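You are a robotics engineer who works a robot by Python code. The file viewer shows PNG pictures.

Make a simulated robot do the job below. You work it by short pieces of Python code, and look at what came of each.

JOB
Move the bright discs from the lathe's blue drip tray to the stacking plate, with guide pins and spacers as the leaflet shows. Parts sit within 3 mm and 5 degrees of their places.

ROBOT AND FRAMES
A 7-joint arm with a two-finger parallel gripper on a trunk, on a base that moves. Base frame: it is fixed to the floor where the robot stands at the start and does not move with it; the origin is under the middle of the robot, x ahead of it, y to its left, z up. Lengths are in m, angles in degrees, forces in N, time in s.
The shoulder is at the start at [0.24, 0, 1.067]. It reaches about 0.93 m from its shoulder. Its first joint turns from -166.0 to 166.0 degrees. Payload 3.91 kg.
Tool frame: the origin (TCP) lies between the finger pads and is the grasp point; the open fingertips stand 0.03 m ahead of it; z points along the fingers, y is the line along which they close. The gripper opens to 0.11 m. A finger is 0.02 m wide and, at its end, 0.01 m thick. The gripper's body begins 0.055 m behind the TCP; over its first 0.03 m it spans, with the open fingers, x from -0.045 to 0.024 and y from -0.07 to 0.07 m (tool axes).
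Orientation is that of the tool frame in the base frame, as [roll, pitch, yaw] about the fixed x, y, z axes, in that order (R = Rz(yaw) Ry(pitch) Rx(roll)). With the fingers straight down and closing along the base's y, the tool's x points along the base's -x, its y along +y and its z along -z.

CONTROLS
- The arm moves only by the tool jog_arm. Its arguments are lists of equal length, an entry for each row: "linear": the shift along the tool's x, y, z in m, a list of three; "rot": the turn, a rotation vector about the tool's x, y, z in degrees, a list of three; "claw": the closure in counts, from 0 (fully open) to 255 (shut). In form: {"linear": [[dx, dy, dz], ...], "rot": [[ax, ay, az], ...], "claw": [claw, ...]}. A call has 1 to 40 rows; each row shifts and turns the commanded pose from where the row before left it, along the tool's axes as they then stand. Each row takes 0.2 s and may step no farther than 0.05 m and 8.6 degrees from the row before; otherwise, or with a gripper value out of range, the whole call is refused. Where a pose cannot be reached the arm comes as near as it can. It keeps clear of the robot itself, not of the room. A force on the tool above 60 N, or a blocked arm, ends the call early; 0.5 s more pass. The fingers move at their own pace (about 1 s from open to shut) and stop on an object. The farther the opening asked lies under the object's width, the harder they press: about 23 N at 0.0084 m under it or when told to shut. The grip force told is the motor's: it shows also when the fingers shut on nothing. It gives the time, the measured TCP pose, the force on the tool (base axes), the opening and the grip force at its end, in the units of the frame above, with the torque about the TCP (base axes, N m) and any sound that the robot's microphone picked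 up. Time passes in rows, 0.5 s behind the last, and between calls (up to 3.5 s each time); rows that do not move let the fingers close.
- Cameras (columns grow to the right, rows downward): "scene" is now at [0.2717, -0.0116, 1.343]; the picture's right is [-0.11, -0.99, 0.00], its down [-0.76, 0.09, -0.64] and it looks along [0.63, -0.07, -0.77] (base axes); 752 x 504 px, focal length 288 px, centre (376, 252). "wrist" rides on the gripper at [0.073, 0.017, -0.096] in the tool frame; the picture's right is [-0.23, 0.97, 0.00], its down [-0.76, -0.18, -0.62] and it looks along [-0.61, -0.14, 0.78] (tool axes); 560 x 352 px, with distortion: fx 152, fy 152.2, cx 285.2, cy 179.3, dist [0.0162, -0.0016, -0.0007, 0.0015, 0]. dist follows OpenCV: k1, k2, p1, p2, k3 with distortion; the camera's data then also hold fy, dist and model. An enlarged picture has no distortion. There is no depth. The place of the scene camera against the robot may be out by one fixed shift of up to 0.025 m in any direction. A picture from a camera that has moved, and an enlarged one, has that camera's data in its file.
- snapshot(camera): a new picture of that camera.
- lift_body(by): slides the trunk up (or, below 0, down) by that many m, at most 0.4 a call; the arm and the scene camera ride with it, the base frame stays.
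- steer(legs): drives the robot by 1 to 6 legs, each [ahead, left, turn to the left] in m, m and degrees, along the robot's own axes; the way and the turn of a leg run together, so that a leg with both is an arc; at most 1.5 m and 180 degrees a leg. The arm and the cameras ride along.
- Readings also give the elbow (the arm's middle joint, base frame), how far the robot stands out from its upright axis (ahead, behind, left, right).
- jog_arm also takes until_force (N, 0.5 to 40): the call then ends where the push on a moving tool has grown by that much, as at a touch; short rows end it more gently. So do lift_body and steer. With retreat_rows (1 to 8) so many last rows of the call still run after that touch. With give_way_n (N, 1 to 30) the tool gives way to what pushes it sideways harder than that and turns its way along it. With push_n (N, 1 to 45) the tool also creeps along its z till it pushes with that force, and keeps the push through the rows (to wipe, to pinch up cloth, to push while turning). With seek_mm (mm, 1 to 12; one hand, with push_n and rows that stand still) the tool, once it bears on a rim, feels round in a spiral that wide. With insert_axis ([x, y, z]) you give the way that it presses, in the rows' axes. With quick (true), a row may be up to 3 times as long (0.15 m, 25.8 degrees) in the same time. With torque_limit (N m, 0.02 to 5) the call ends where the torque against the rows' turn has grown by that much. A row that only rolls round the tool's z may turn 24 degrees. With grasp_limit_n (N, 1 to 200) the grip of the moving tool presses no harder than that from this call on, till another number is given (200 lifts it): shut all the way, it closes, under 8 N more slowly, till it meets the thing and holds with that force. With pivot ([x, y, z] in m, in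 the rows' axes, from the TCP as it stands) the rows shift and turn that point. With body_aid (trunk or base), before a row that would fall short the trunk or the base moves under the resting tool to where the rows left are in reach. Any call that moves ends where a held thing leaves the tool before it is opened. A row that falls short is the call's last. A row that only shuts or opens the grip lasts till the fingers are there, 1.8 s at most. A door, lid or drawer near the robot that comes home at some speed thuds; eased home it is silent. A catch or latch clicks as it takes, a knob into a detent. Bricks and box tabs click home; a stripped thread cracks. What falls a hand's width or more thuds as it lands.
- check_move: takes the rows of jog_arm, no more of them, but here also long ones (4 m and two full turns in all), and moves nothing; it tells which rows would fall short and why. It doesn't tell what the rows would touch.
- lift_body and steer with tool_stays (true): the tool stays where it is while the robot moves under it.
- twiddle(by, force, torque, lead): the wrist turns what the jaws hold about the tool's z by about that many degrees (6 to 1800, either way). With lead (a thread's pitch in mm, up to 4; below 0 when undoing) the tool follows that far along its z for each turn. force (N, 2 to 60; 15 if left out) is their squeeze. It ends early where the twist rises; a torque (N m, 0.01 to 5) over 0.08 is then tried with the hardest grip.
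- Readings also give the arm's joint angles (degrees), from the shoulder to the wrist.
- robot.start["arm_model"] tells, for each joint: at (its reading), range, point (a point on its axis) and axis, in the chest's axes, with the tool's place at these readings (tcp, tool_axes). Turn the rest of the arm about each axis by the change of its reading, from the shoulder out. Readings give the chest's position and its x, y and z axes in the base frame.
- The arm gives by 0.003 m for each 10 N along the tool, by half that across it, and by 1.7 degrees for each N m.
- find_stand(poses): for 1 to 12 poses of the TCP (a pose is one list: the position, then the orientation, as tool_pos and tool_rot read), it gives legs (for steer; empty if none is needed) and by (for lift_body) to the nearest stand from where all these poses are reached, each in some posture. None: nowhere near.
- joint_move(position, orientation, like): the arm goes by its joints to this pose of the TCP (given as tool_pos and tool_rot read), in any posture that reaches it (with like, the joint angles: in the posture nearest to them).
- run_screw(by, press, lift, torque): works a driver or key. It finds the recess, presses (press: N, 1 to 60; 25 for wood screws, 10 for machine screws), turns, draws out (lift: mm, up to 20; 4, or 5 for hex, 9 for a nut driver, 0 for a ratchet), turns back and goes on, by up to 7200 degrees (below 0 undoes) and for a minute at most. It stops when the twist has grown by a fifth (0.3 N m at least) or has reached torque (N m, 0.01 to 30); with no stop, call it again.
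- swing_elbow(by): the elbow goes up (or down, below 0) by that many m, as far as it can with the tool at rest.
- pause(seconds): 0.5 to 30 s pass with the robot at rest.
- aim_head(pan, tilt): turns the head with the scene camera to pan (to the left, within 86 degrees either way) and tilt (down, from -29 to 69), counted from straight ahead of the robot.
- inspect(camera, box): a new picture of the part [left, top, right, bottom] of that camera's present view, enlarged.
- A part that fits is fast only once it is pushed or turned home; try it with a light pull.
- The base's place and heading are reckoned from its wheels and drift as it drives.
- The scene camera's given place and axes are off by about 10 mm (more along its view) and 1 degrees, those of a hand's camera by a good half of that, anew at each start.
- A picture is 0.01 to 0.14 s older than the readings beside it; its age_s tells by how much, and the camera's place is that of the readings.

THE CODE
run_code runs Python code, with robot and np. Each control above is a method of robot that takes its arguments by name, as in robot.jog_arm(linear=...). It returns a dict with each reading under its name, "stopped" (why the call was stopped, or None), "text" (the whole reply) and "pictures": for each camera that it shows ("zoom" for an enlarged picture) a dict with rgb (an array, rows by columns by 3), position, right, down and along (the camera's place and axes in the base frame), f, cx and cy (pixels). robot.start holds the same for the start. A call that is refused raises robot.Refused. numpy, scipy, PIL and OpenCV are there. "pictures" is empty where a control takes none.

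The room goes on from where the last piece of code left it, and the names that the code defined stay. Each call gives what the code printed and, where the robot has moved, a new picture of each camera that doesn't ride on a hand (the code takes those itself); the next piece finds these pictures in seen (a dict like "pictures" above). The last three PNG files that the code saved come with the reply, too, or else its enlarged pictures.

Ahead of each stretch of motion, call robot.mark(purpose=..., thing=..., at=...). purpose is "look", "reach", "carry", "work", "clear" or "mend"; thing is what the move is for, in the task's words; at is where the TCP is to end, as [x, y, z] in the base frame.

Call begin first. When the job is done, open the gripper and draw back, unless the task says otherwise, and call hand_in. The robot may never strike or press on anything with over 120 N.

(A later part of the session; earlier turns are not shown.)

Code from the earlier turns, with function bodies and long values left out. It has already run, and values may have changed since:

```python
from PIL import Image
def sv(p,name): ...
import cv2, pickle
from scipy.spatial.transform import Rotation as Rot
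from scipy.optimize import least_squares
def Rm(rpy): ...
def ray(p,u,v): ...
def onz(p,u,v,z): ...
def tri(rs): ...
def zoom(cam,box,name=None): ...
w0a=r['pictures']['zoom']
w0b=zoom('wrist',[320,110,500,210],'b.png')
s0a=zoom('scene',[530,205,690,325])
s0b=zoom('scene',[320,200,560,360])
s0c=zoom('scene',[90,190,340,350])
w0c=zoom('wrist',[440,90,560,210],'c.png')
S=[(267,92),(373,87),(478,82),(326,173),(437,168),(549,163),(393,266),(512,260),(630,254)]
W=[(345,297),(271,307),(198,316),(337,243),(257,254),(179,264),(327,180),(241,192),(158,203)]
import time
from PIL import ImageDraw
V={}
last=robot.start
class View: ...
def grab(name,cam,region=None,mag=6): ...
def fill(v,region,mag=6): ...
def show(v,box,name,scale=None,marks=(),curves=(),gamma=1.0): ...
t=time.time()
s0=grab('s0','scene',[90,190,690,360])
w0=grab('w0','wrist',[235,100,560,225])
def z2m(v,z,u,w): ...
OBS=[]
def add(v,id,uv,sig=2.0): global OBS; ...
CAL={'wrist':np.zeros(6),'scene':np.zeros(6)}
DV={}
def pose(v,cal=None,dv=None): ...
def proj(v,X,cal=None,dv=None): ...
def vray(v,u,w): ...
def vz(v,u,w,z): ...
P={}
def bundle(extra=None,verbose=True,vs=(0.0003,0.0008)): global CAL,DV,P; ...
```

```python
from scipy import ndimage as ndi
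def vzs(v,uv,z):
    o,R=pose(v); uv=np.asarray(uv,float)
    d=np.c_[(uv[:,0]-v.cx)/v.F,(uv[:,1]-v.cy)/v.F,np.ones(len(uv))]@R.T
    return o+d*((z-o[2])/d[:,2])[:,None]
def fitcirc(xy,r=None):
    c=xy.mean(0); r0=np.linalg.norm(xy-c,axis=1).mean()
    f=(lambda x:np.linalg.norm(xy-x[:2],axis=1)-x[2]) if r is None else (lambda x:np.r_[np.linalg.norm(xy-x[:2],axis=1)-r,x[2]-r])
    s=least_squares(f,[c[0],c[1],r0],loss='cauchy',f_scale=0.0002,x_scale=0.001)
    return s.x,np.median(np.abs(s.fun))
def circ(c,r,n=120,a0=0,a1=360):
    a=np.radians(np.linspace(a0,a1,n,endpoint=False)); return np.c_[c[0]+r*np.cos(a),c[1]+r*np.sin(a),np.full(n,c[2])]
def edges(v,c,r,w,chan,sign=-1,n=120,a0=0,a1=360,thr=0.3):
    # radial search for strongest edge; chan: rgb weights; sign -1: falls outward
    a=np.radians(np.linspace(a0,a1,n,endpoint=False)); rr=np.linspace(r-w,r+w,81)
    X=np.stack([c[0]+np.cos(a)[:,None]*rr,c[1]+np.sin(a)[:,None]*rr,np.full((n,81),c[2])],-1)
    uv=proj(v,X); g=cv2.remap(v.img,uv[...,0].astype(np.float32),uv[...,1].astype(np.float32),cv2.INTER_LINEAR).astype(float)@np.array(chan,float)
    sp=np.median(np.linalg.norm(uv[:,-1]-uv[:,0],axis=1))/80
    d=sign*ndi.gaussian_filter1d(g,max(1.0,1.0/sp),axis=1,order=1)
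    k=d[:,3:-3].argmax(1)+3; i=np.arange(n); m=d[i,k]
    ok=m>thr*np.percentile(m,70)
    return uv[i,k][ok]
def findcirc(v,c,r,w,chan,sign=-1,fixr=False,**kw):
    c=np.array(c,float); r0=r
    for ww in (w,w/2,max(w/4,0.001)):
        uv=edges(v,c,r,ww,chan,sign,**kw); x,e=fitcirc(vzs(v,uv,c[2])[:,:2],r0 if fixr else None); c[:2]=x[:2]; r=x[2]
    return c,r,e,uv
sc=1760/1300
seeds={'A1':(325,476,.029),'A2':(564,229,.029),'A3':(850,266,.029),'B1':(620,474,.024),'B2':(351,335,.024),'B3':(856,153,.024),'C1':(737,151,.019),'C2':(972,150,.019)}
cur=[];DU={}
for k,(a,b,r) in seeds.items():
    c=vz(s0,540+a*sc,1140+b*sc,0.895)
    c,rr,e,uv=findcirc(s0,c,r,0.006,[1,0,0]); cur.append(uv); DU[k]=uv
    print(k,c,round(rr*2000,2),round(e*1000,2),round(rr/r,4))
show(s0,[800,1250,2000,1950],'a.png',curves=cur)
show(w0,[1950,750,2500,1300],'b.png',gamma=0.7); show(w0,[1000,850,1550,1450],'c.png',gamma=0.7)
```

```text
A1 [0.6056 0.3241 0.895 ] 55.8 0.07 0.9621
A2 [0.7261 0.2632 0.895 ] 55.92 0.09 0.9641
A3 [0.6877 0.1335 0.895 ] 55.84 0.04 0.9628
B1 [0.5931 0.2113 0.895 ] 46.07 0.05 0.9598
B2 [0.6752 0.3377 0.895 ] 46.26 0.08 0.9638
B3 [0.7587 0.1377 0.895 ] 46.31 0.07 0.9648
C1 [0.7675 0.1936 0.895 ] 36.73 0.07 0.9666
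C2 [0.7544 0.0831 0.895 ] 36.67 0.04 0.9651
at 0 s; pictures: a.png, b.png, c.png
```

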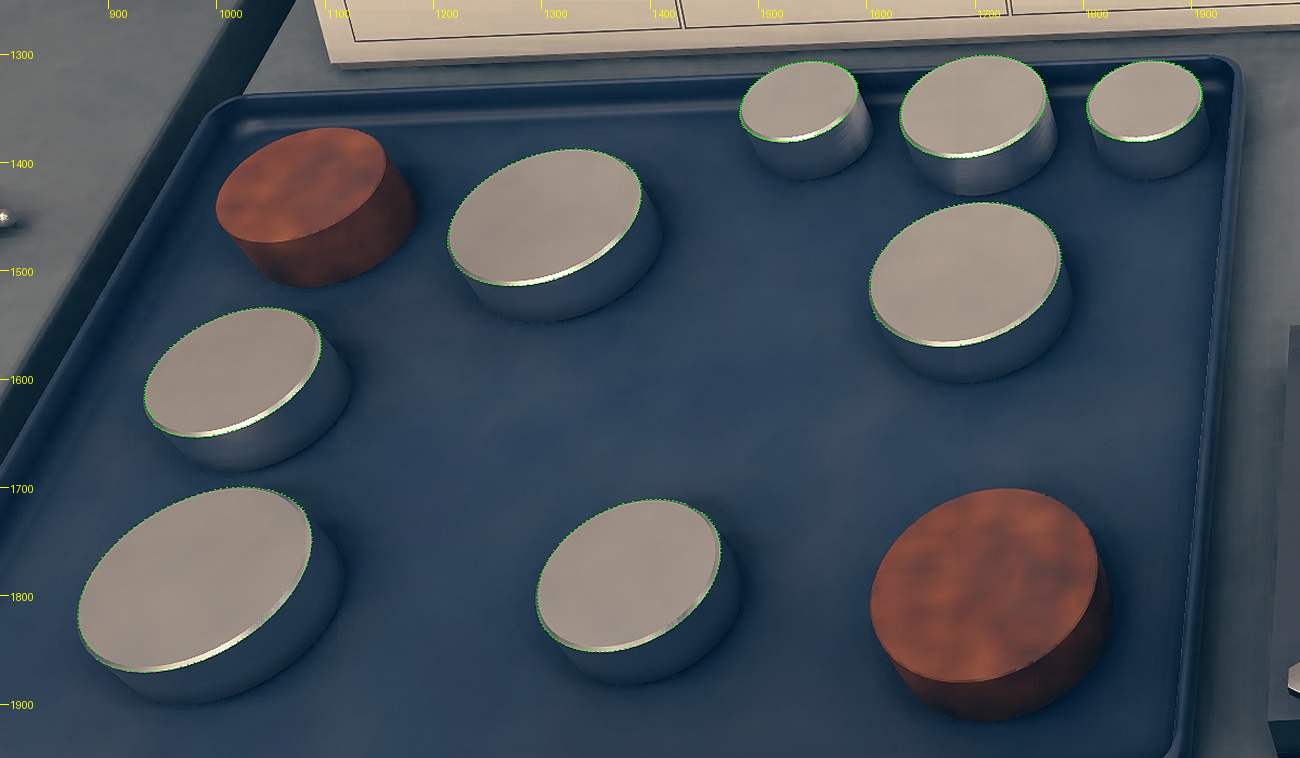

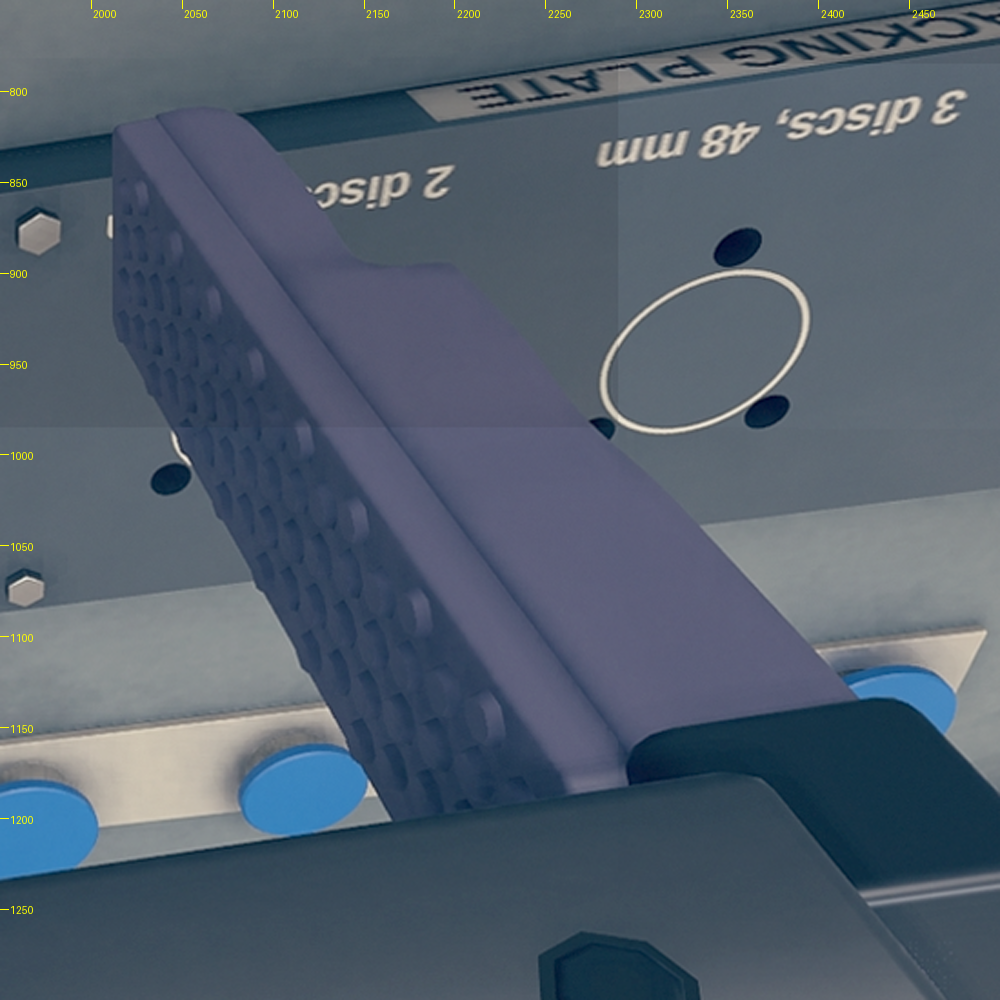

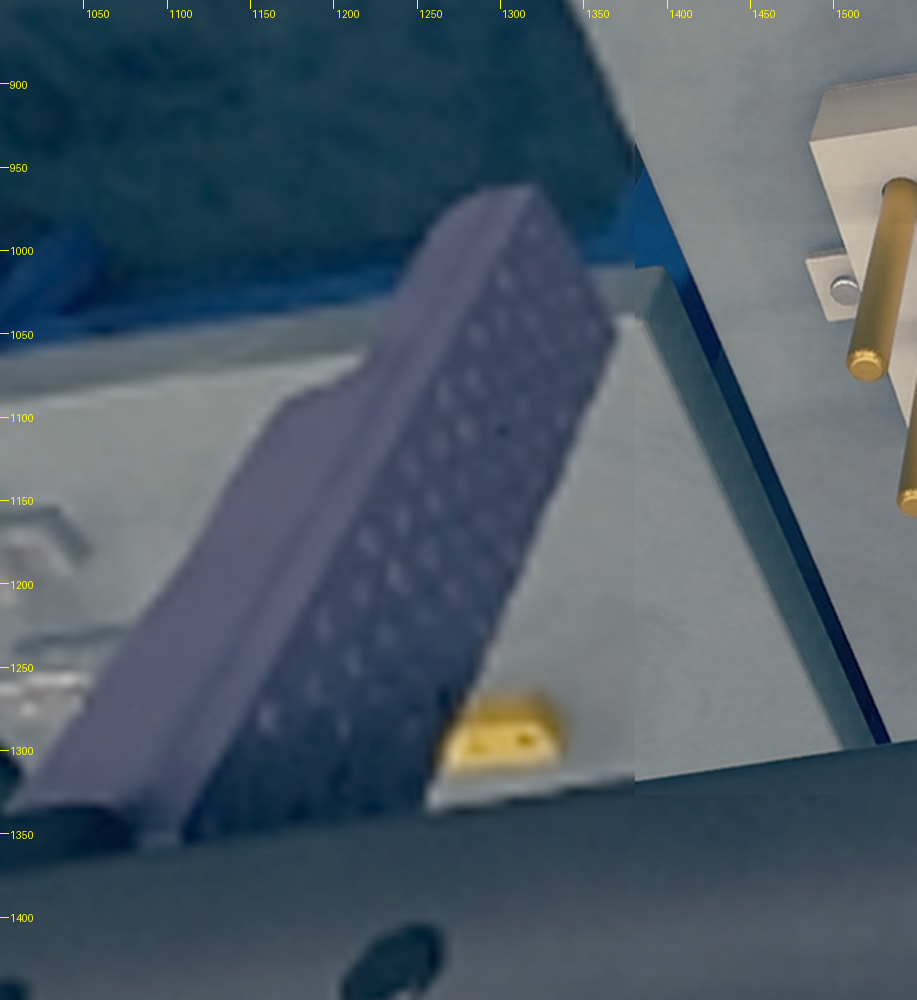

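```python
fill(w0,[165,150,245,232])
def ex(p,cal): return [(np.linalg.norm(p['disc3']-p['disc1'])-0.1110/0.960)/0.0007]
bundle(ex)
def toolpt(v,q): return v.tp+np.asarray(q)@v.tR.T
fc=np.array([[sx*0.01,sy*0.055,0.03] for sy in(-1,1) for sx in(1,-1)])
m=proj(w0,toolpt(w0,fc)); print(m)
show(w0,[1180,900,1430,1150],'a.png',gamma=0.7,marks=m); show(w0,[1930,760,2180,1010],'b.png',gamma=0.7,marks=m)
```

```text
cost 6.106777042631518 n 151
wrist [-1.3772 -0.7399 -1.6434] [-0.0711  0.2046  0.0334] sd [4.9738 4.8969 5.0399] [0.2912 0.3233 0.3499]
scene [-21.2766 -13.8785  38.2559] [ 0.1532 -0.3159  0.2381] sd [9.1386 6.2306 6.0204] [0.3344 0.4091 0.3666]
s0 rms px 0.5 worst disc0 [-0.9  1.4] dv [ 0.01  0.   -0.  ] [ 0.001 -0.001  0.   ]
w0 rms px 0.68 worst hAN [-1.9 -0.5] dv [-0.01 -0.    0.  ] [ 0.002 -0.001  0.001]
base6 [ 0.5327 -0.3879  0.8888] [6.6 5.5 8.4]
base7 [ 0.5302 -0.433   0.8888] [6.6 5.8 8.4]
base8 [ 0.5275 -0.4782  0.8888] [6.7 6.2 8.4]
boltFL [0.6595 0.0452 0.8844] [8.3 8.7 8.5]
boltFR [ 0.6387 -0.2942  0.8844] [7.8 5.7 8.5]
boltNL [0.5498 0.0524 0.8844] [7.1 8.7 8.5]
boltNR [ 0.529  -0.2874  0.8844] [6.5 5.5 8.5]
disc0 [0.7024 0.155  0.8816] [ 8.9 10.1  8.8]
disc1 [0.7724 0.102  0.8811] [10.1 10.   9. ]
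disc2 [0.776  0.1589 0.8812] [ 9.8 10.3  8.8]
disc3 [0.7854 0.2168 0.8811] [ 9.5 10.3  8.6]
hAL [0.6352 0.0165 0.8811] [8.  8.4 8.6]
hAN [ 0.5743 -0.0045  0.8811] [7.3 8.  8.6]
hAR [ 0.6326 -0.0331  0.8811] [7.8 7.8 8.6]
hCR [ 0.6117 -0.2549  0.8811] [7.5 5.8 8.6]
top0 [ 0.6225 -0.3931  0.9617] [7.7 5.7 7.5]
top1 [ 0.6202 -0.4383  0.9617] [7.8 6.  7.5]
top2 [ 0.6178 -0.4836  0.9617] [7.8 6.4 7.5]
top3 [ 0.5778 -0.3904  0.9617] [7.1 5.6 7.5]
top4 [ 0.5755 -0.4355  0.9617] [7.2 5.8 7.5]
top5 [ 0.5727 -0.4807  0.9617] [7.2 6.3 7.5]
top6 [ 0.5327 -0.3878  0.9617] [6.6 5.5 7.5]
top7 [ 0.5302 -0.433   0.9617] [6.6 5.7 7.5]
top8 [ 0.5275 -0.4779  0.9617] [6.7 6.1 7.5]
[[1341.0095  947.5887]
 [1391.489  1041.2578]
 [2026.9329  804.4786]
 [2025.8239  919.4625]]
at 0 s; pictures: a.png, b.png
```

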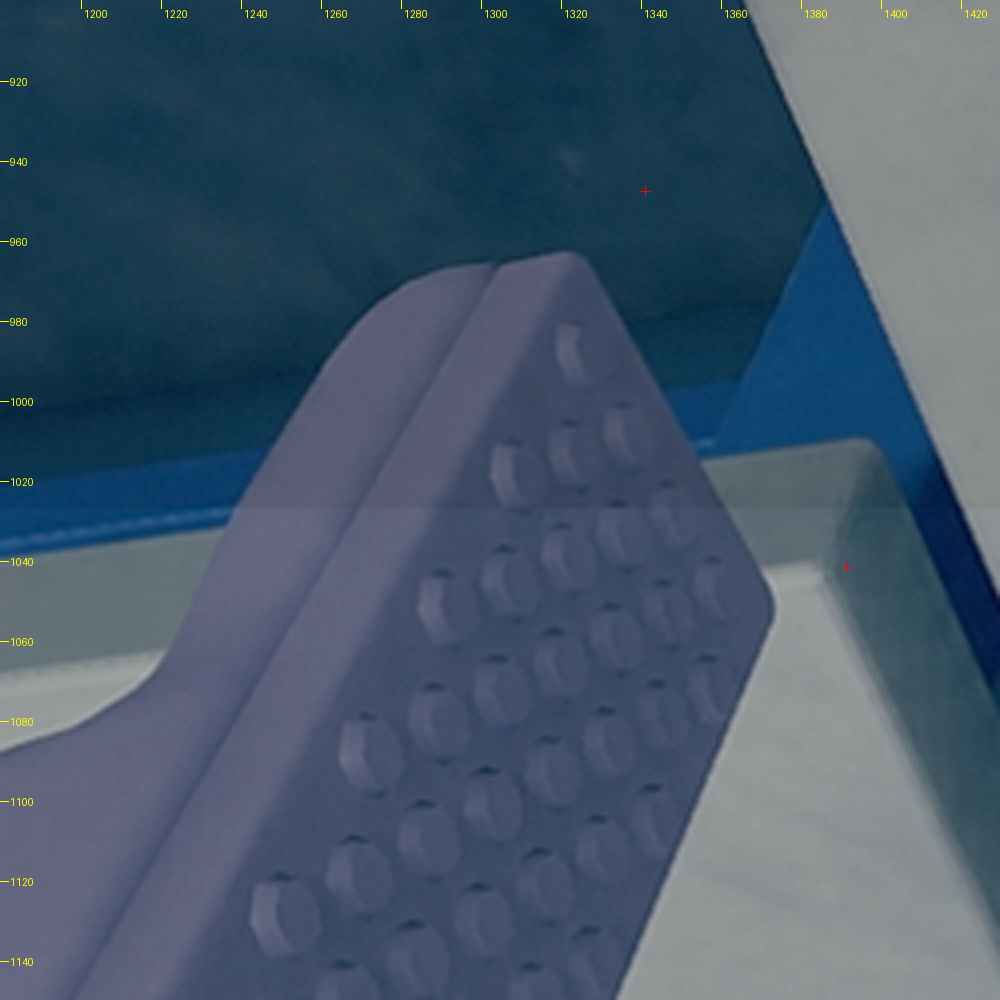

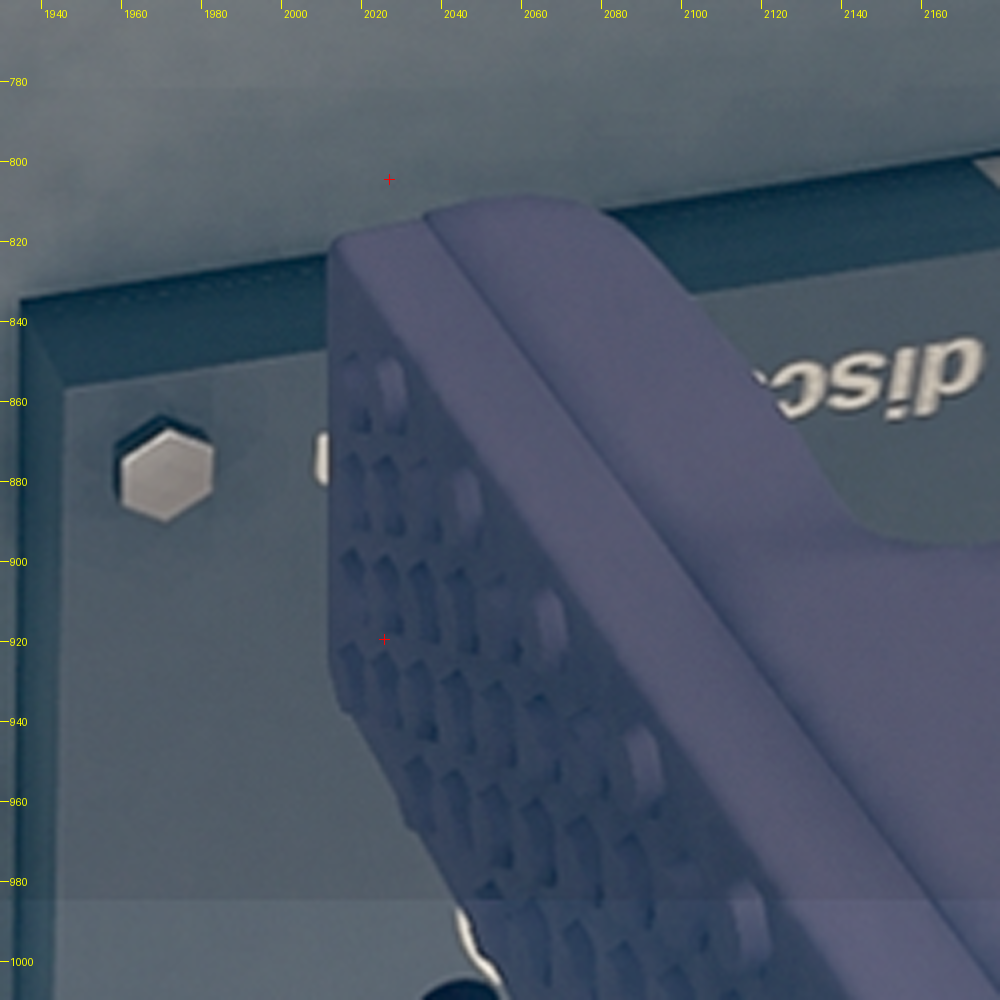

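```python
FING=[('w0',(0.01,-0.0553,0.03),(1324,961)),('w0',(-0.01,-0.0553,0.03),(1374.5,1051)),('w0',(0.01,0.0553,0.03),(2012,819)),('w0',(-0.01,0.0553,0.03),(2012,930))]
def ex(p,cal):
    r=[(np.linalg.norm(p['disc3']-p['disc1'])-0.1110/0.960)/0.0007]
    for n,q,uv in FING: r+=list((proj(V[n],toolpt(V[n],q),cal,{})-np.array(uv))/4.0)
    return r
bundle(ex)
print(proj(w0,toolpt(w0,[f[1] for f in FING]))-np.array([f[2] for f in FING]))
def intool(v,u,w,axis,val):
    o,d=vray(v,u,w); o=(o-v.tp)@v.tR; d=d@v.tR; return o+d*(val-o[axis])/d[axis]
for uv in [(2036,813),(2065,808),(2085,815),(2143,890),(2200,897),(2290,1000),(2420,1133),(2455,1137),(2530,1225)]:
    print(uv,intool(w0,*uv,0,0.01)*1000)
zp=P['hAL'][2]
for k in ['hAL','hAR','hAN','hCR']:
    print(k,findcirc(s0,P[k],0.005,0.002,[1,1,1],1)[:3])
```

```text
cost 6.599328626920109 n 159
wrist [ 1.0595 -2.7005 -1.6778] [-0.072   0.2512  0.0076] sd [0.8796 0.8252 0.8636] [0.2872 0.2868 0.2389]
scene [-23.4664 -12.0806  38.0176] [ 0.1447 -0.3642  0.2162] sd [8.1905 3.554  3.4875] [0.3331 0.3842 0.2647]
s0 rms px 0.5 worst disc0 [-0.9  1.5] dv [ 0.01  0.   -0.  ] [ 0.001 -0.001  0.   ]
w0 rms px 0.68 worst hAN [-1.9 -0.5] dv [-0.01 -0.    0.  ] [ 0.001 -0.001  0.001]
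base6 [ 0.5315 -0.3848  0.888 ] [4.3 1.5 6.8]
base7 [ 0.529  -0.4299  0.888 ] [4.2 2.1 6.8]
base8 [ 0.5264 -0.4751  0.888 ] [4.2 2.9 6.8]
boltFL [0.658  0.048  0.8836] [6.4 7.2 6.9]
boltFR [ 0.6373 -0.2912  0.8836] [6.  2.1 6.9]
boltNL [0.5484 0.0551 0.8836] [4.8 7.3 6.9]
boltNR [ 0.5277 -0.2845  0.8836] [4.2 1.9 6.9]
disc0 [0.7007 0.1578 0.8808] [7.1 8.8 7.1]
disc1 [0.7707 0.1048 0.8803] [8.6 8.5 7.4]
disc2 [0.7743 0.1617 0.8805] [8.2 8.8 7.2]
disc3 [0.7837 0.2197 0.8803] [7.7 8.9 6.9]
hAL [0.6337 0.0193 0.8803] [6.  6.7 7. ]
hAN [ 0.5729 -0.0018  0.8804] [5.1 6.4 7. ]
hAR [ 0.6311 -0.0303  0.8803] [6.  5.9 7. ]
hCR [ 0.6104 -0.2519  0.8803] [5.6 2.4 7. ]
top0 [ 0.6212 -0.39    0.9608] [5.9 1.7 5.6]
top1 [ 0.619  -0.4352  0.9609] [5.9 2.3 5.6]
top2 [ 0.6166 -0.4804  0.9608] [5.9 3.1 5.6]
top3 [ 0.5766 -0.3874  0.9608] [5.1 1.5 5.6]
top4 [ 0.5743 -0.4323  0.9608] [5.1 2.1 5.6]
top5 [ 0.5716 -0.4775  0.9608] [5.1 2.9 5.6]
top6 [ 0.5315 -0.3848  0.9608] [4.3 1.3 5.6]
top7 [ 0.529  -0.4299  0.9608] [4.3 1.9 5.6]
top8 [ 0.5264 -0.4747  0.9608] [4.3 2.8 5.6]
[[-0.2023 -1.3351]
 [ 0.9757  1.4257]
 [-0.2133 -1.4653]
 [-0.1822  1.4334]]
(2036, 813) [10.     58.7501 29.8561]
(2065, 808) [10.     62.801  29.5535]
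(2085, 815) [10.     64.5071 26.2272]
(2143, 890) [10.     63.9758  4.0854]
(2200, 897) [10.     69.077   0.2055]
(2290, 1000) [ 10.      68.6582 -21.2421]
(2420, 1133) [ 10.      69.2287 -41.115 ]
(2455, 1137) [ 10.      71.3569 -42.1112]
(2530, 1225) [ 10.      70.7562 -51.6211]
hAL (array([0.6336, 0.0192, 0.8803]), np.float64(0.005227435880862858), np.float64(2.5557068101869466e-05))
hAR (array([ 0.6306, -0.0299,  0.8803]), np.float64(0.005228240036429521), np.float64(2.6834382154396555e-05))
hAN (array([ 0.5726, -0.0018,  0.8804]), np.float64(0.0052345250728762635), np.float64(2.5208800511471435e-05))
hCR (array([ 0.6101, -0.2519,  0.8803]), np.float64(0.005230486617215265), np.float64(2.7683062562914185e-05))
at 0 s; pictures: none, as the robot has not moved
```

```python
from scipy.spatial.transform import Slerp
def claw_of(w): return int(np.clip(round(255*(1-w/0.110)),0,255))
def Rdown(yaw): return Rm([180,0,180+yaw])
CL=0
def cur(): return np.array(last['tool_pos'],float),Rm(last['tool_rot'])
def rows_from(poses,p0=None,R0=None):
    if p0 is None: p0,R0=cur()
    L=[];Rr=[]
    for p,R in poses:
        L.append((R0.T@(p-p0)).tolist()); Rr.append(np.degrees(Rot.from_matrix(R0.T@R).as_rotvec()).tolist()); p0,R0=p,R
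    return L,Rr
def plan(pts,R1=None,w=None,rad=0.04,vmax=0.045,acc=0.014,vend=0.0,rspan=(0,1),wspan=(0,1),start=None):
    p0,R0=start or cur(); pts=[p0]+[np.array(p,float) for p in pts]
    if R1 is None: R1=R0
    d=[pts[0]]
    for i in range(1,len(pts)-1):
        a,b,c=pts[i-1],pts[i],pts[i+1]; la=np.linalg.norm(b-a); lc=np.linalg.norm(c-b)
        rr=rad[i-1] if np.ndim(rad) else rad
        ra=min(rr,la*(1 if i==1 else .5)); rc=min(rr,lc*(1 if i==len(pts)-2 else .5))
        A=b+(a-b)/la*ra; C=b+(c-b)/lc*rc
        d+=[(1-t)**2*A+2*t*(1-t)*b+t*t*C for t in np.linspace(0,1,20)]
    d.append(pts[-1]); d=np.array(d); s=np.r_[0,np.cumsum(np.linalg.norm(np.diff(d,axis=0),axis=1))]; Lt=max(s[-1],1e-9)
    ss=np.linspace(0,Lt,400); dd=np.stack([np.interp(ss,s,d[:,k]) for k in range(3)],1); ds=ss[1]
    T=np.gradient(dd,ds,axis=0); kap=np.linalg.norm(np.gradient(T,ds,axis=0),axis=1)
    ang=np.degrees(Rot.from_matrix(R0.T@R1).magnitude())
    vv=np.minimum(vmax,np.sqrt(acc*1.2/np.maximum(kap,1e-6))); vv=np.maximum(vv,0.004)
    if ang>0.5:
        m=(ss/Lt>=rspan[0]-.03)&(ss/Lt<=rspan[1]+.03); vv[m]=np.minimum(vv[m],7.5/(1.5*ang/(Lt*(rspan[1]-rspan[0]))))
    vv[0]=0; vv[-1]=vend
    for i in range(1,400): vv[i]=min(vv[i],np.sqrt(vv[i-1]**2+2*acc*ds))
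    for i in range(398,-1,-1): vv[i]=min(vv[i],np.sqrt(vv[i+1]**2+2*acc*0.7*ds))
    tt=np.r_[0,np.cumsum(2*ds/np.maximum(vv[1:]+vv[:-1],1e-9))]; n=max(1,int(np.ceil(tt[-1])))
    sk=np.interp(np.linspace(0,tt[-1],n+1)[1:],tt,ss)
    sl=Slerp([0,1],Rot.from_matrix([R0,R1])); poses=[];cl=[]
    c1=CL if w is None else claw_of(w)
    for q in sk:
        u=np.clip((q/Lt-rspan[0])/(rspan[1]-rspan[0]),0,1); u=u*u*(3-2*u)
        poses.append((np.array([np.interp(q,ss,dd[:,k]) for k in range(3)]),sl(np.clip(u,0,1)).as_matrix()))
        u=np.clip((q/Lt-wspan[0])/max(wspan[1]-wspan[0],1e-6),0,1); cl.append(int(round(CL+(c1-CL)*u)))
    return poses,cl
def rep(r):
    print('t',r.get('t'),'pos',r['tool_pos'],'rot',r['tool_rot'],'F',r['wrist_force'],'T',r['wrist_torque'],'w',r['grip_width'],'gf',r['gripper_force'],'stopped',r['stopped'])
    known=('t:','tool_pos','tool_rot','wrist_force','wrist_torque','grip_width','gripper_force','joint angles','elbow','trunk','robot x','stands out','chest','head pan')
    for l in r['text'].split('\n'):
        if not l.startswith(known): print('  >',l)
def run(poses,cl,start=None,**kw):
    global last,CL
    L,Rr=rows_from(poses,*(start or (None,None)))
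    r=robot.jog_arm(linear=L,rot=Rr,claw=cl,**kw); last=r; CL=cl[-1]; rep(r); return r
def go(pts,R1=None,w=None,jog={},**kw):
    poses,cl=plan(pts,R1,w,**kw); r=run(poses,cl,**jog)
    print('  rows',len(poses),'err mm',((np.array(r['tool_pos'])-poses[-1][0])*1000).round(1),'q',r['joint angles'],'elbow',r['elbow'],'chest',r['chest position'])
    return r
def chk(pts,R1=None,**kw):
    poses,cl=plan(pts,R1,**kw); L,Rr=rows_from(poses); print(len(L),robot.check_move(linear=L,rot=Rr,claw=cl)['text'])
RY=Rdown(-3.5)
chk([[0.5315,-0.385,1.06],[0.5315,-0.385,0.965]],RY)
robot.mark(purpose='reach',thing='guide pin',at=[0.5315,-0.385,0.967])
go([[0.49,-0.385,1.085]],RY,w=0.06)
w1=grab('w1','wrist',[170,60,560,235])
show(w1,[1100,400,3300,1400],'a.png')
```

```text
12 every row is in reach
t 2.4 pos [0.4891, -0.3847, 1.0852] rot [179.9, -0.2, 176.7] F [-0.7, 0.5, 0.1] T [-0.04, 0.02, 0.02] w 0.0647 gf 0.0 stopped None
  > joints allow a turn about the tool's z of: [100.0, -250.0]
  rows 7 err mm [-0.9  0.3  0.2] q [2.3, 108.8, 71.5, 101.3, 67.0, 103.3, 73.8] elbow [0.573, -0.0499, 1.1934] chest [0.1395, 0.0006, 1.0677]
at 2 s; pictures: scene, a.png
```

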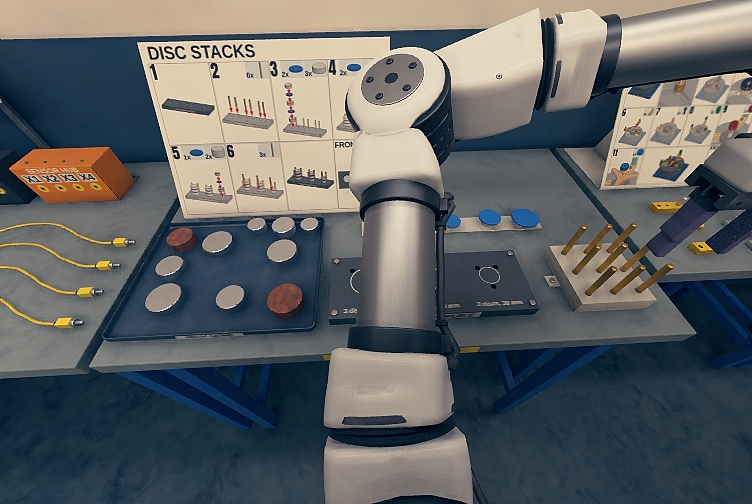

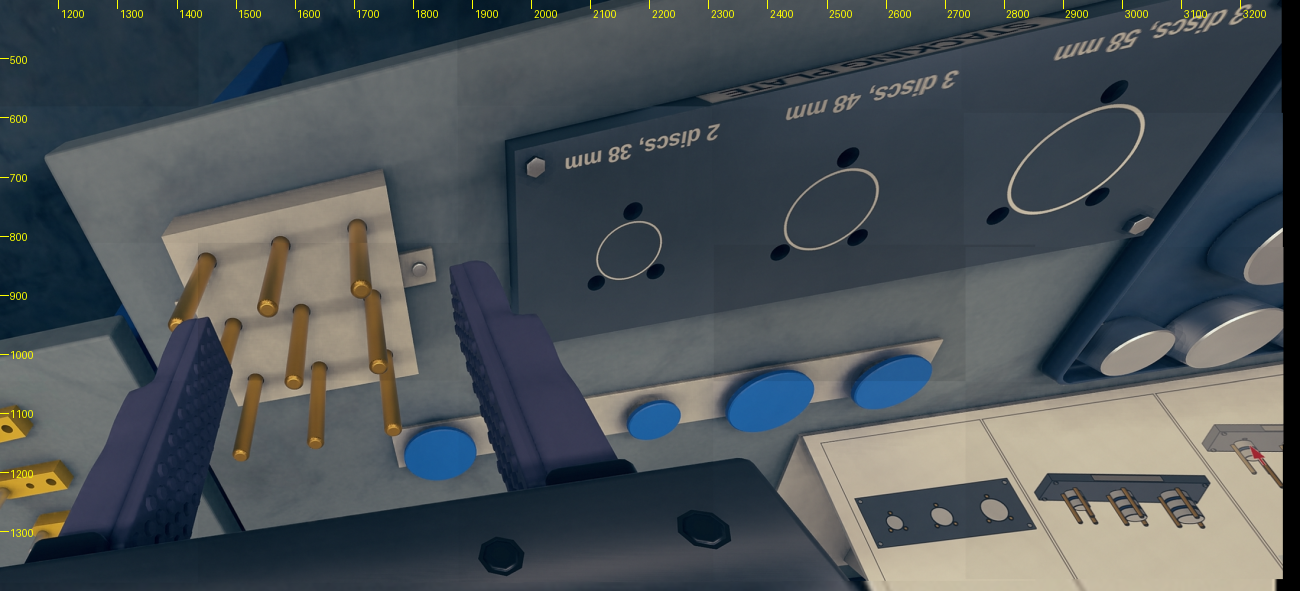

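```python
MR=w0.tR.T@w0.R; Mp=w0.tR.T@(w0.pos-w0.tp); print(Mp,MR)
s=robot.snapshot(camera='wrist'); print(s.keys(), s['text'])
def toolpose(v):
    R=v.R@MR.T; return v.pos-R@Mp,R
tp,tR=toolpose(w1); print(tp,Rot.from_matrix(tR).as_euler('xyz',degrees=True)); w1.tp,w1.tR=tp,tR
s1=grab('s1','scene',[430,195,690,330]); print(s1.pos,s0.pos)
sc=2200/1300
seeds={'hAN':(1114,91),'hAL':(1097,196),'hAR':(997,215),'hBN':(848,157),'hBL':(857,237),'hBR':(779,252),'hCN':(633,210),'hCL':(655,271),'hCR':(596,282)}
def hole(v,k,c=None,sig=0.7,w=0.002):
    c=P[k] if c is None else c
    c,r,e,uv=findcirc(v,c,0.00525,w,[1,1,1],1); 
    ok=e<0.00012 and abs(r-0.00525)<0.0005
    print(v.name,k,c,round(r*2000,2),round(e*1000,3),len(uv),'OK' if ok else 'BAD')
    if ok: add(v,k,proj(v,c),sig)
    return c,uv
cur_=[]
for k,(a,b) in seeds.items():
    c,uv=hole(w1,k,vz(w1,1100+a*sc,400+b*sc,0.8803)); cur_.append(uv)
    if k not in P: P[k]=c
for k in ['hAL','hAR','hAN','hCR']: hole(s0,k); hole(w0,k)
for k in ['hBN','hBL']: hole(w0,k)
hole(s0,'hCN')
for k in ['hCN','hCL','hCR']: hole(s1,k)
m=[(*proj(w1,P[k]),k) for k in P if k[:3] in('top','bol')]
show(w1,[1350,800,1850,1220],'a.png',marks=m)
m=[(*proj(s1,P[k]),k) for k in P if k[:3] in('top','bol')]
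show(s1,[3450,1300,4100,1650],'b.png',marks=m)
m=[(*proj(w0,P[k]),k) for k in P if k[:3] in('top','bol')]
show(w0,[1480,1000,1820,1260],'c.png',marks=m)
```

```text
[ 0.0736  0.0176 -0.0979] [[-0.2245 -0.762  -0.6074]
 [ 0.9745 -0.1763 -0.139 ]
 [-0.0012 -0.6231  0.7821]]
dict_keys(['stopped', 'text', 'taken', 'pictures']) taken
[ 0.4908 -0.3851  1.0848] [-179.9299   -0.2874  176.5183]
[ 0.2717 -0.0116  1.343 ] [ 0.2717 -0.0116  1.343 ]
w1 hAN [ 0.5738 -0.0045  0.8803] 10.4 0.024 120 OK
w1 hAL [0.6344 0.0164 0.8803] 10.4 0.025 120 OK
w1 hAR [ 0.6314 -0.0324  0.8803] 10.39 0.024 120 OK
w1 hBN [ 0.5714 -0.1238  0.8803] 10.4 0.021 120 OK
w1 hBL [ 0.6234 -0.106   0.8803] 10.42 0.025 120 OK
w1 hBR [ 0.6208 -0.1478  0.8803] 10.42 0.024 120 OK
w1 hCN [ 0.5696 -0.2334  0.8803] 10.41 0.023 120 OK
w1 hCL [ 0.6129 -0.2186  0.8803] 10.43 0.026 120 OK
w1 hCR [ 0.6107 -0.2535  0.8803] 10.42 0.025 120 OK
s0 hAL [0.6336 0.0192 0.8803] 10.46 0.026 120 OK
w0 hAL [0.6342 0.0191 0.8803] 10.47 0.05 120 OK
s0 hAR [ 0.6306 -0.0299  0.8803] 10.46 0.026 120 OK
w0 hAR [ 0.6313 -0.03    0.8803] 10.34 0.025 120 OK
s0 hAN [ 0.5726 -0.0018  0.8804] 10.47 0.025 120 OK
w0 hAN [ 0.5733 -0.002   0.8804] 10.4 0.025 120 OK
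s0 hCR [ 0.6101 -0.2519  0.8803] 10.46 0.028 120 OK
w0 hCR [ 0.6106 -0.2521  0.8803] 10.42 0.026 120 OK
w0 hBN [ 0.5711 -0.1219  0.8803] 10.41 0.022 120 OK
w0 hBL [ 0.6232 -0.104   0.8803] 10.45 0.045 120 OK
s0 hCN [ 0.5689 -0.2319  0.8803] 10.45 0.025 120 OK
s1 hCN [ 0.5688 -0.2319  0.8803] 10.46 0.026 120 OK
s1 hCL [ 0.6122 -0.217   0.8803] 10.46 0.027 120 OK
s1 hCR [ 0.6101 -0.2519  0.8803] 10.47 0.026 120 OK
at 2 s; pictures: a.png, b.png, c.png
```

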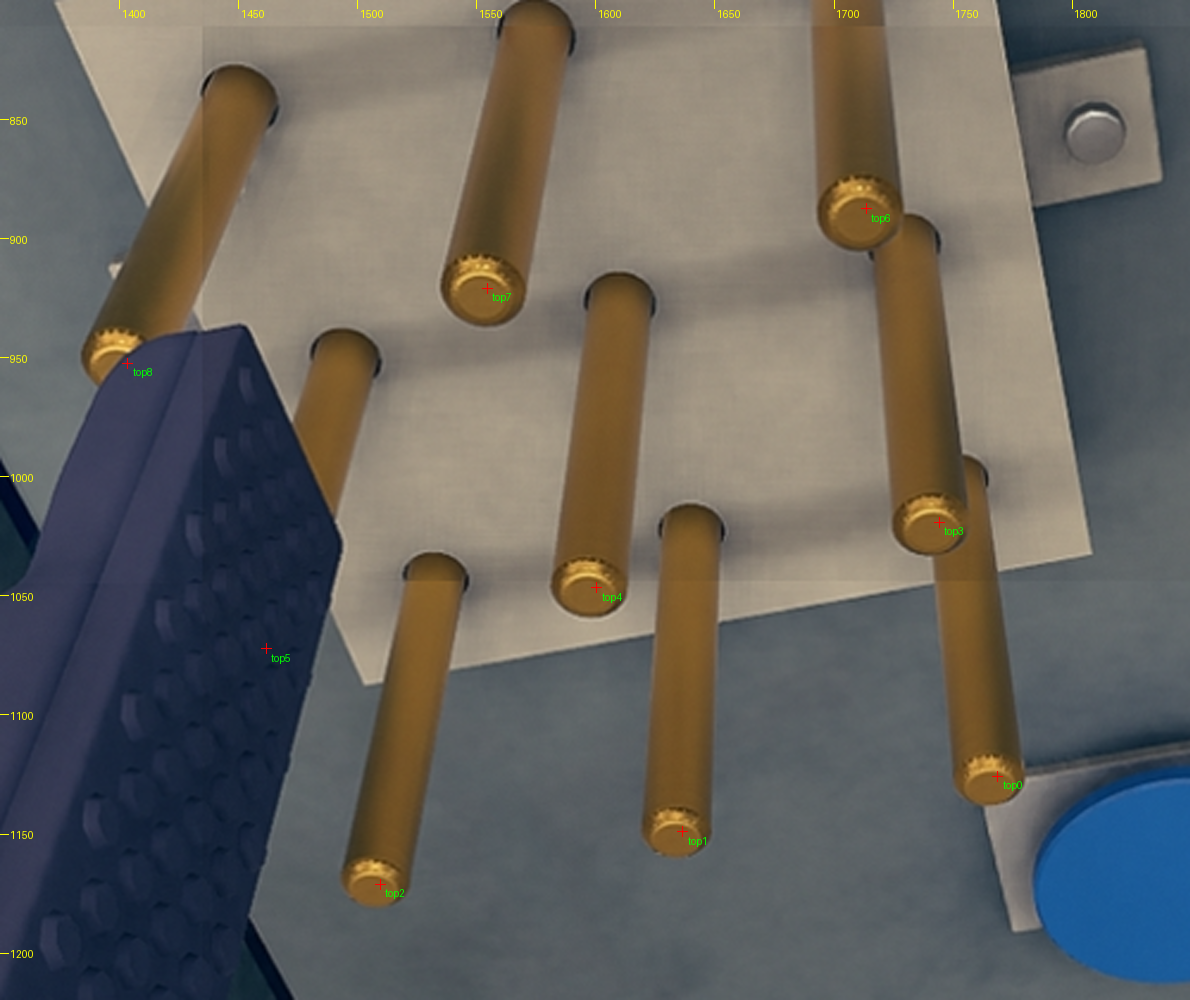

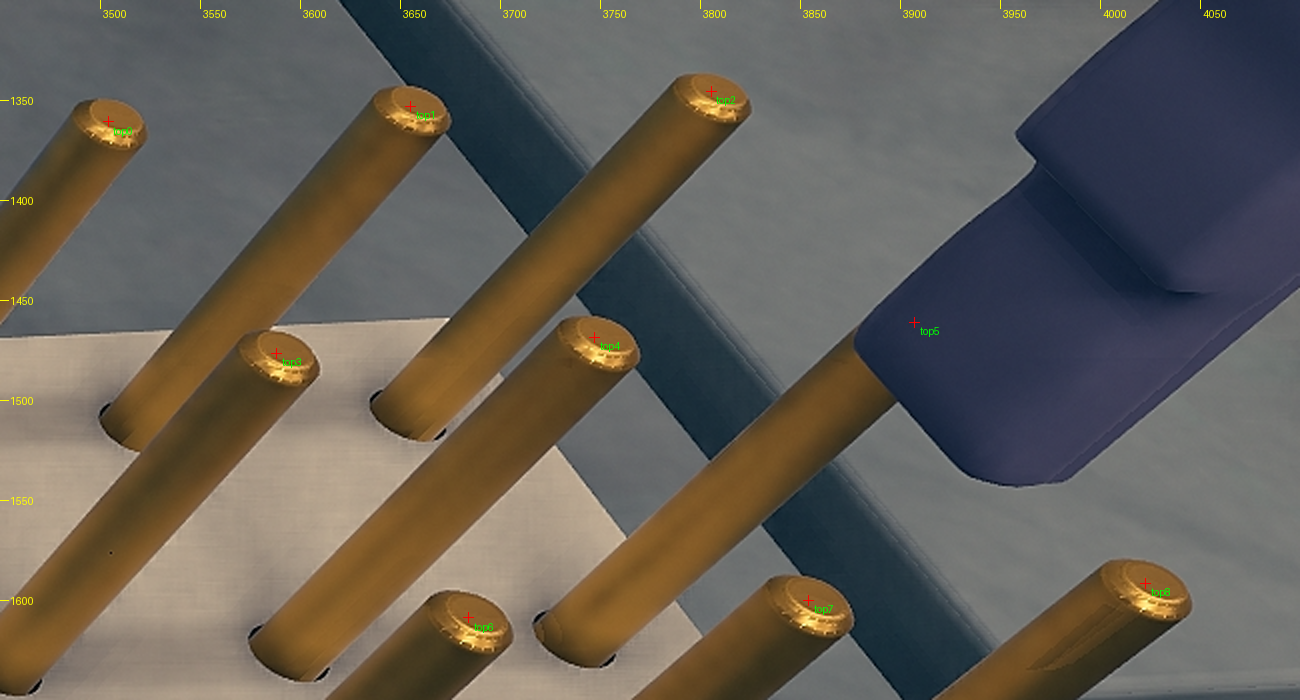

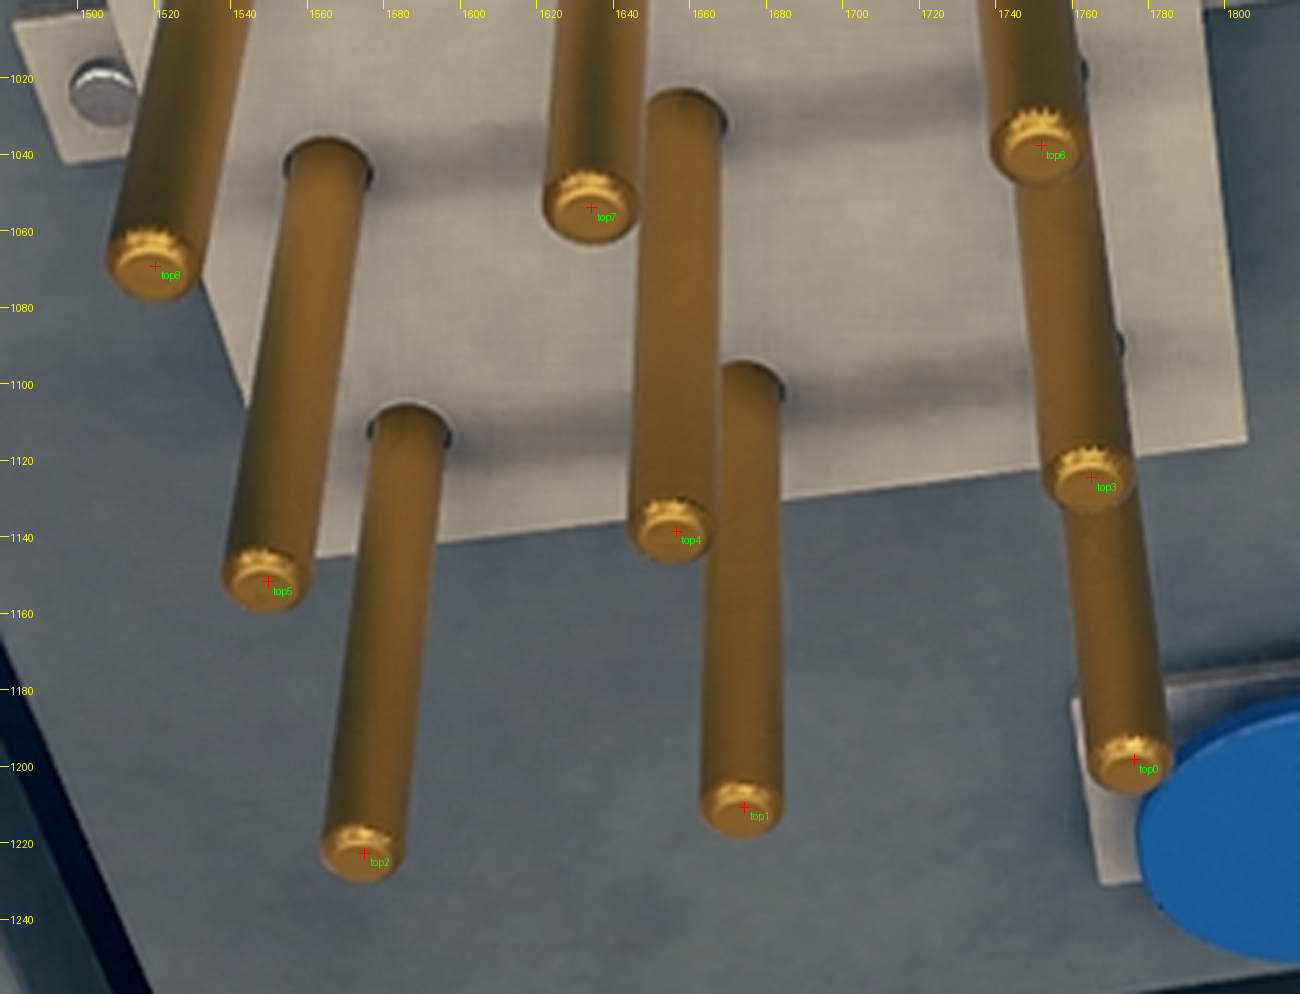

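```python
def addc(v,l,t,sc,d,sig=1.0):
    for k,(a,b) in d.items(): add(v,k,(l+(a+.5)/sc-.5,t+(b+.5)/sc-.5),sig)
addc(w1,1350,800,1000/420,{'top7':(485,298),'top6':(861,219),'top3':(930,529),'top4':(590,594),'top0':(990,785),'top1':(677,838),'top2':(376,889)})
addc(s0,3450,1300,2,{'top0':(111,116),'top1':(413,104),'top2':(714,91),'top3':(281,350),'top4':(600,336),'top6':(473,613),'top7':(812,598),'top8':(1149,582)})
addc(w0,1480,1000,1300/340,{'top8':(154,275),'top7':(591,216),'top6':(1039,155),'top5':(266,588),'top4':(671,539),'top3':(1090,487),'top2':(363,860),'top1':(742,815),'top0':(1132,769)})
OBS=[(('s0',)+o[1:] if o[0]=='s1' else o) for o in OBS if not(o[0]=='s1' and o[1]!='hCL') and not (o[0]=='s0' and o[1]=='top5')]
bundle(ex,vs=(0.0005,0.0015))
```

```text
cost 7.247917987533936 n 202
wrist [ 1.1368 -2.567  -1.6682] [-0.0183  0.2197  0.0356] sd [0.6199 0.5818 0.8612] [0.1791 0.1935 0.2113]
scene [-28.226  -12.5301  38.4529] [ 0.1338 -0.1717  0.243 ] sd [3.6203 2.2917 2.5692] [0.2115 0.2719 0.2322]
s0 rms px 0.41 worst disc0 [-0.9  1.8] dv [ 0.02  0.01 -0.01] [ 0.003 -0.002 -0.001]
w0 rms px 0.52 worst disc0 [-1.1  1.8] dv [-0.04 -0.12 -0.17] [-0.023  0.012 -0.041]
w1 rms px 0.21 worst top3 [0.6 0.5] dv [0.02 0.11 0.18] [ 0.028 -0.015  0.04 ]
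base6 [ 0.5338 -0.3857  0.8842] [1.6 1.  2.7]
base7 [ 0.5312 -0.4313  0.8842] [1.6 1.2 2.7]
base8 [ 0.5284 -0.4769  0.8842] [1.6 1.4 2.7]
boltFL [0.6616 0.0511 0.8799] [3.4 3.2 2.7]
boltFR [ 0.6405 -0.2911  0.8799] [2.4 1.3 2.7]
boltNL [0.5511 0.0586 0.8799] [2.8 3.2 2.7]
boltNR [ 0.5299 -0.2841  0.8799] [1.7 1.  2.7]
disc0 [0.7046 0.1615 0.8773] [4.1 4.2 3. ]
disc1 [0.7753 0.1082 0.8766] [4.6 4.1 3.1]
disc2 [0.7787 0.1653 0.8769] [4.6 4.3 3. ]
disc3 [0.7879 0.2232 0.8769] [4.5 4.3 2.9]
hAL [0.6375 0.0222 0.8762] [3.  3.  2.7]
hAN [0.576  0.0011 0.8763] [2.6 2.8 2.7]
hAR [ 0.6344 -0.0274  0.8763] [2.9 2.6 2.7]
hBL [ 0.6263 -0.102   0.8763] [2.6 2.1 2.7]
hBN [ 0.5736 -0.12    0.8763] [2.2 1.9 2.7]
hCL [ 0.6156 -0.2163  0.8763] [2.3 1.4 2.7]
hCN [ 0.5718 -0.2312  0.8763] [1.9 1.2 2.7]
hCR [ 0.6134 -0.2516  0.8763] [2.2 1.2 2.7]
top0 [ 0.625  -0.3914  0.9584] [2.1 1.  2.2]
top1 [ 0.6222 -0.4369  0.9584] [2.1 1.2 2.2]
top2 [ 0.6194 -0.4824  0.9584] [2.1 1.5 2.2]
top3 [ 0.5794 -0.3886  0.9584] [1.8 0.9 2.2]
top4 [ 0.5768 -0.4341  0.9583] [1.8 1.1 2.2]
top6 [ 0.534  -0.3858  0.9584] [1.5 0.7 2.2]
top7 [ 0.5313 -0.4311  0.9584] [1.5 1.  2.2]
top8 [ 0.5285 -0.4766  0.9584] [1.5 1.2 2.2]
at 2 s; pictures: none, as the robot has not moved
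```

```python
def camtool():
    p=robot.snapshot(camera='wrist')['pictures']['wrist']
    R=np.array([p['right'],p['down'],p['along']],float).T; U,_,Vt=np.linalg.svd(R); R=U@Vt@MR.T
    return np.array(p['position'])-R@Mp,R
go([[0.533,-0.3857,1.04],[0.533,-0.3857,1.003]],RY,w=0.030,start=(np.array([0.49,-0.385,1.085]),RY),jog=dict(start=(np.array([0.49,-0.385,1.085]),RY)))
w2=grab('w2','wrist',[190,20,560,235]); w2.tp,w2.tR=toolpose(w2)
print(w2.tp,Rot.from_matrix(w2.tR).as_euler('xyz',degrees=True))
show(w2,[1100,100,3300,1400],'a.png',marks=[(*proj(w2,P[k]),k) for k in P])
```

```text
t 4.7 pos [0.5322, -0.3857, 1.0036] rot [179.8, -0.1, 176.8] F [-0.4, 1.0, -0.3] T [0.0, 0.01, 0.02] w 0.0346 gf 0.0 stopped None
  > joints allow a turn about the tool's z of: [90.0, -260.0]
  rows 8 err mm [-0.8  0.   0.6] q [0.0, 102.2, 78.9, 102.6, 75.4, 98.0, 78.5] elbow [0.5892, -0.0332, 1.1456] chest [0.1395, 0.0006, 1.0677]
[ 0.5344 -0.3885  1.0024] [179.9652  -0.1106 176.5419]
at 5 s; pictures: scene, a.png
```

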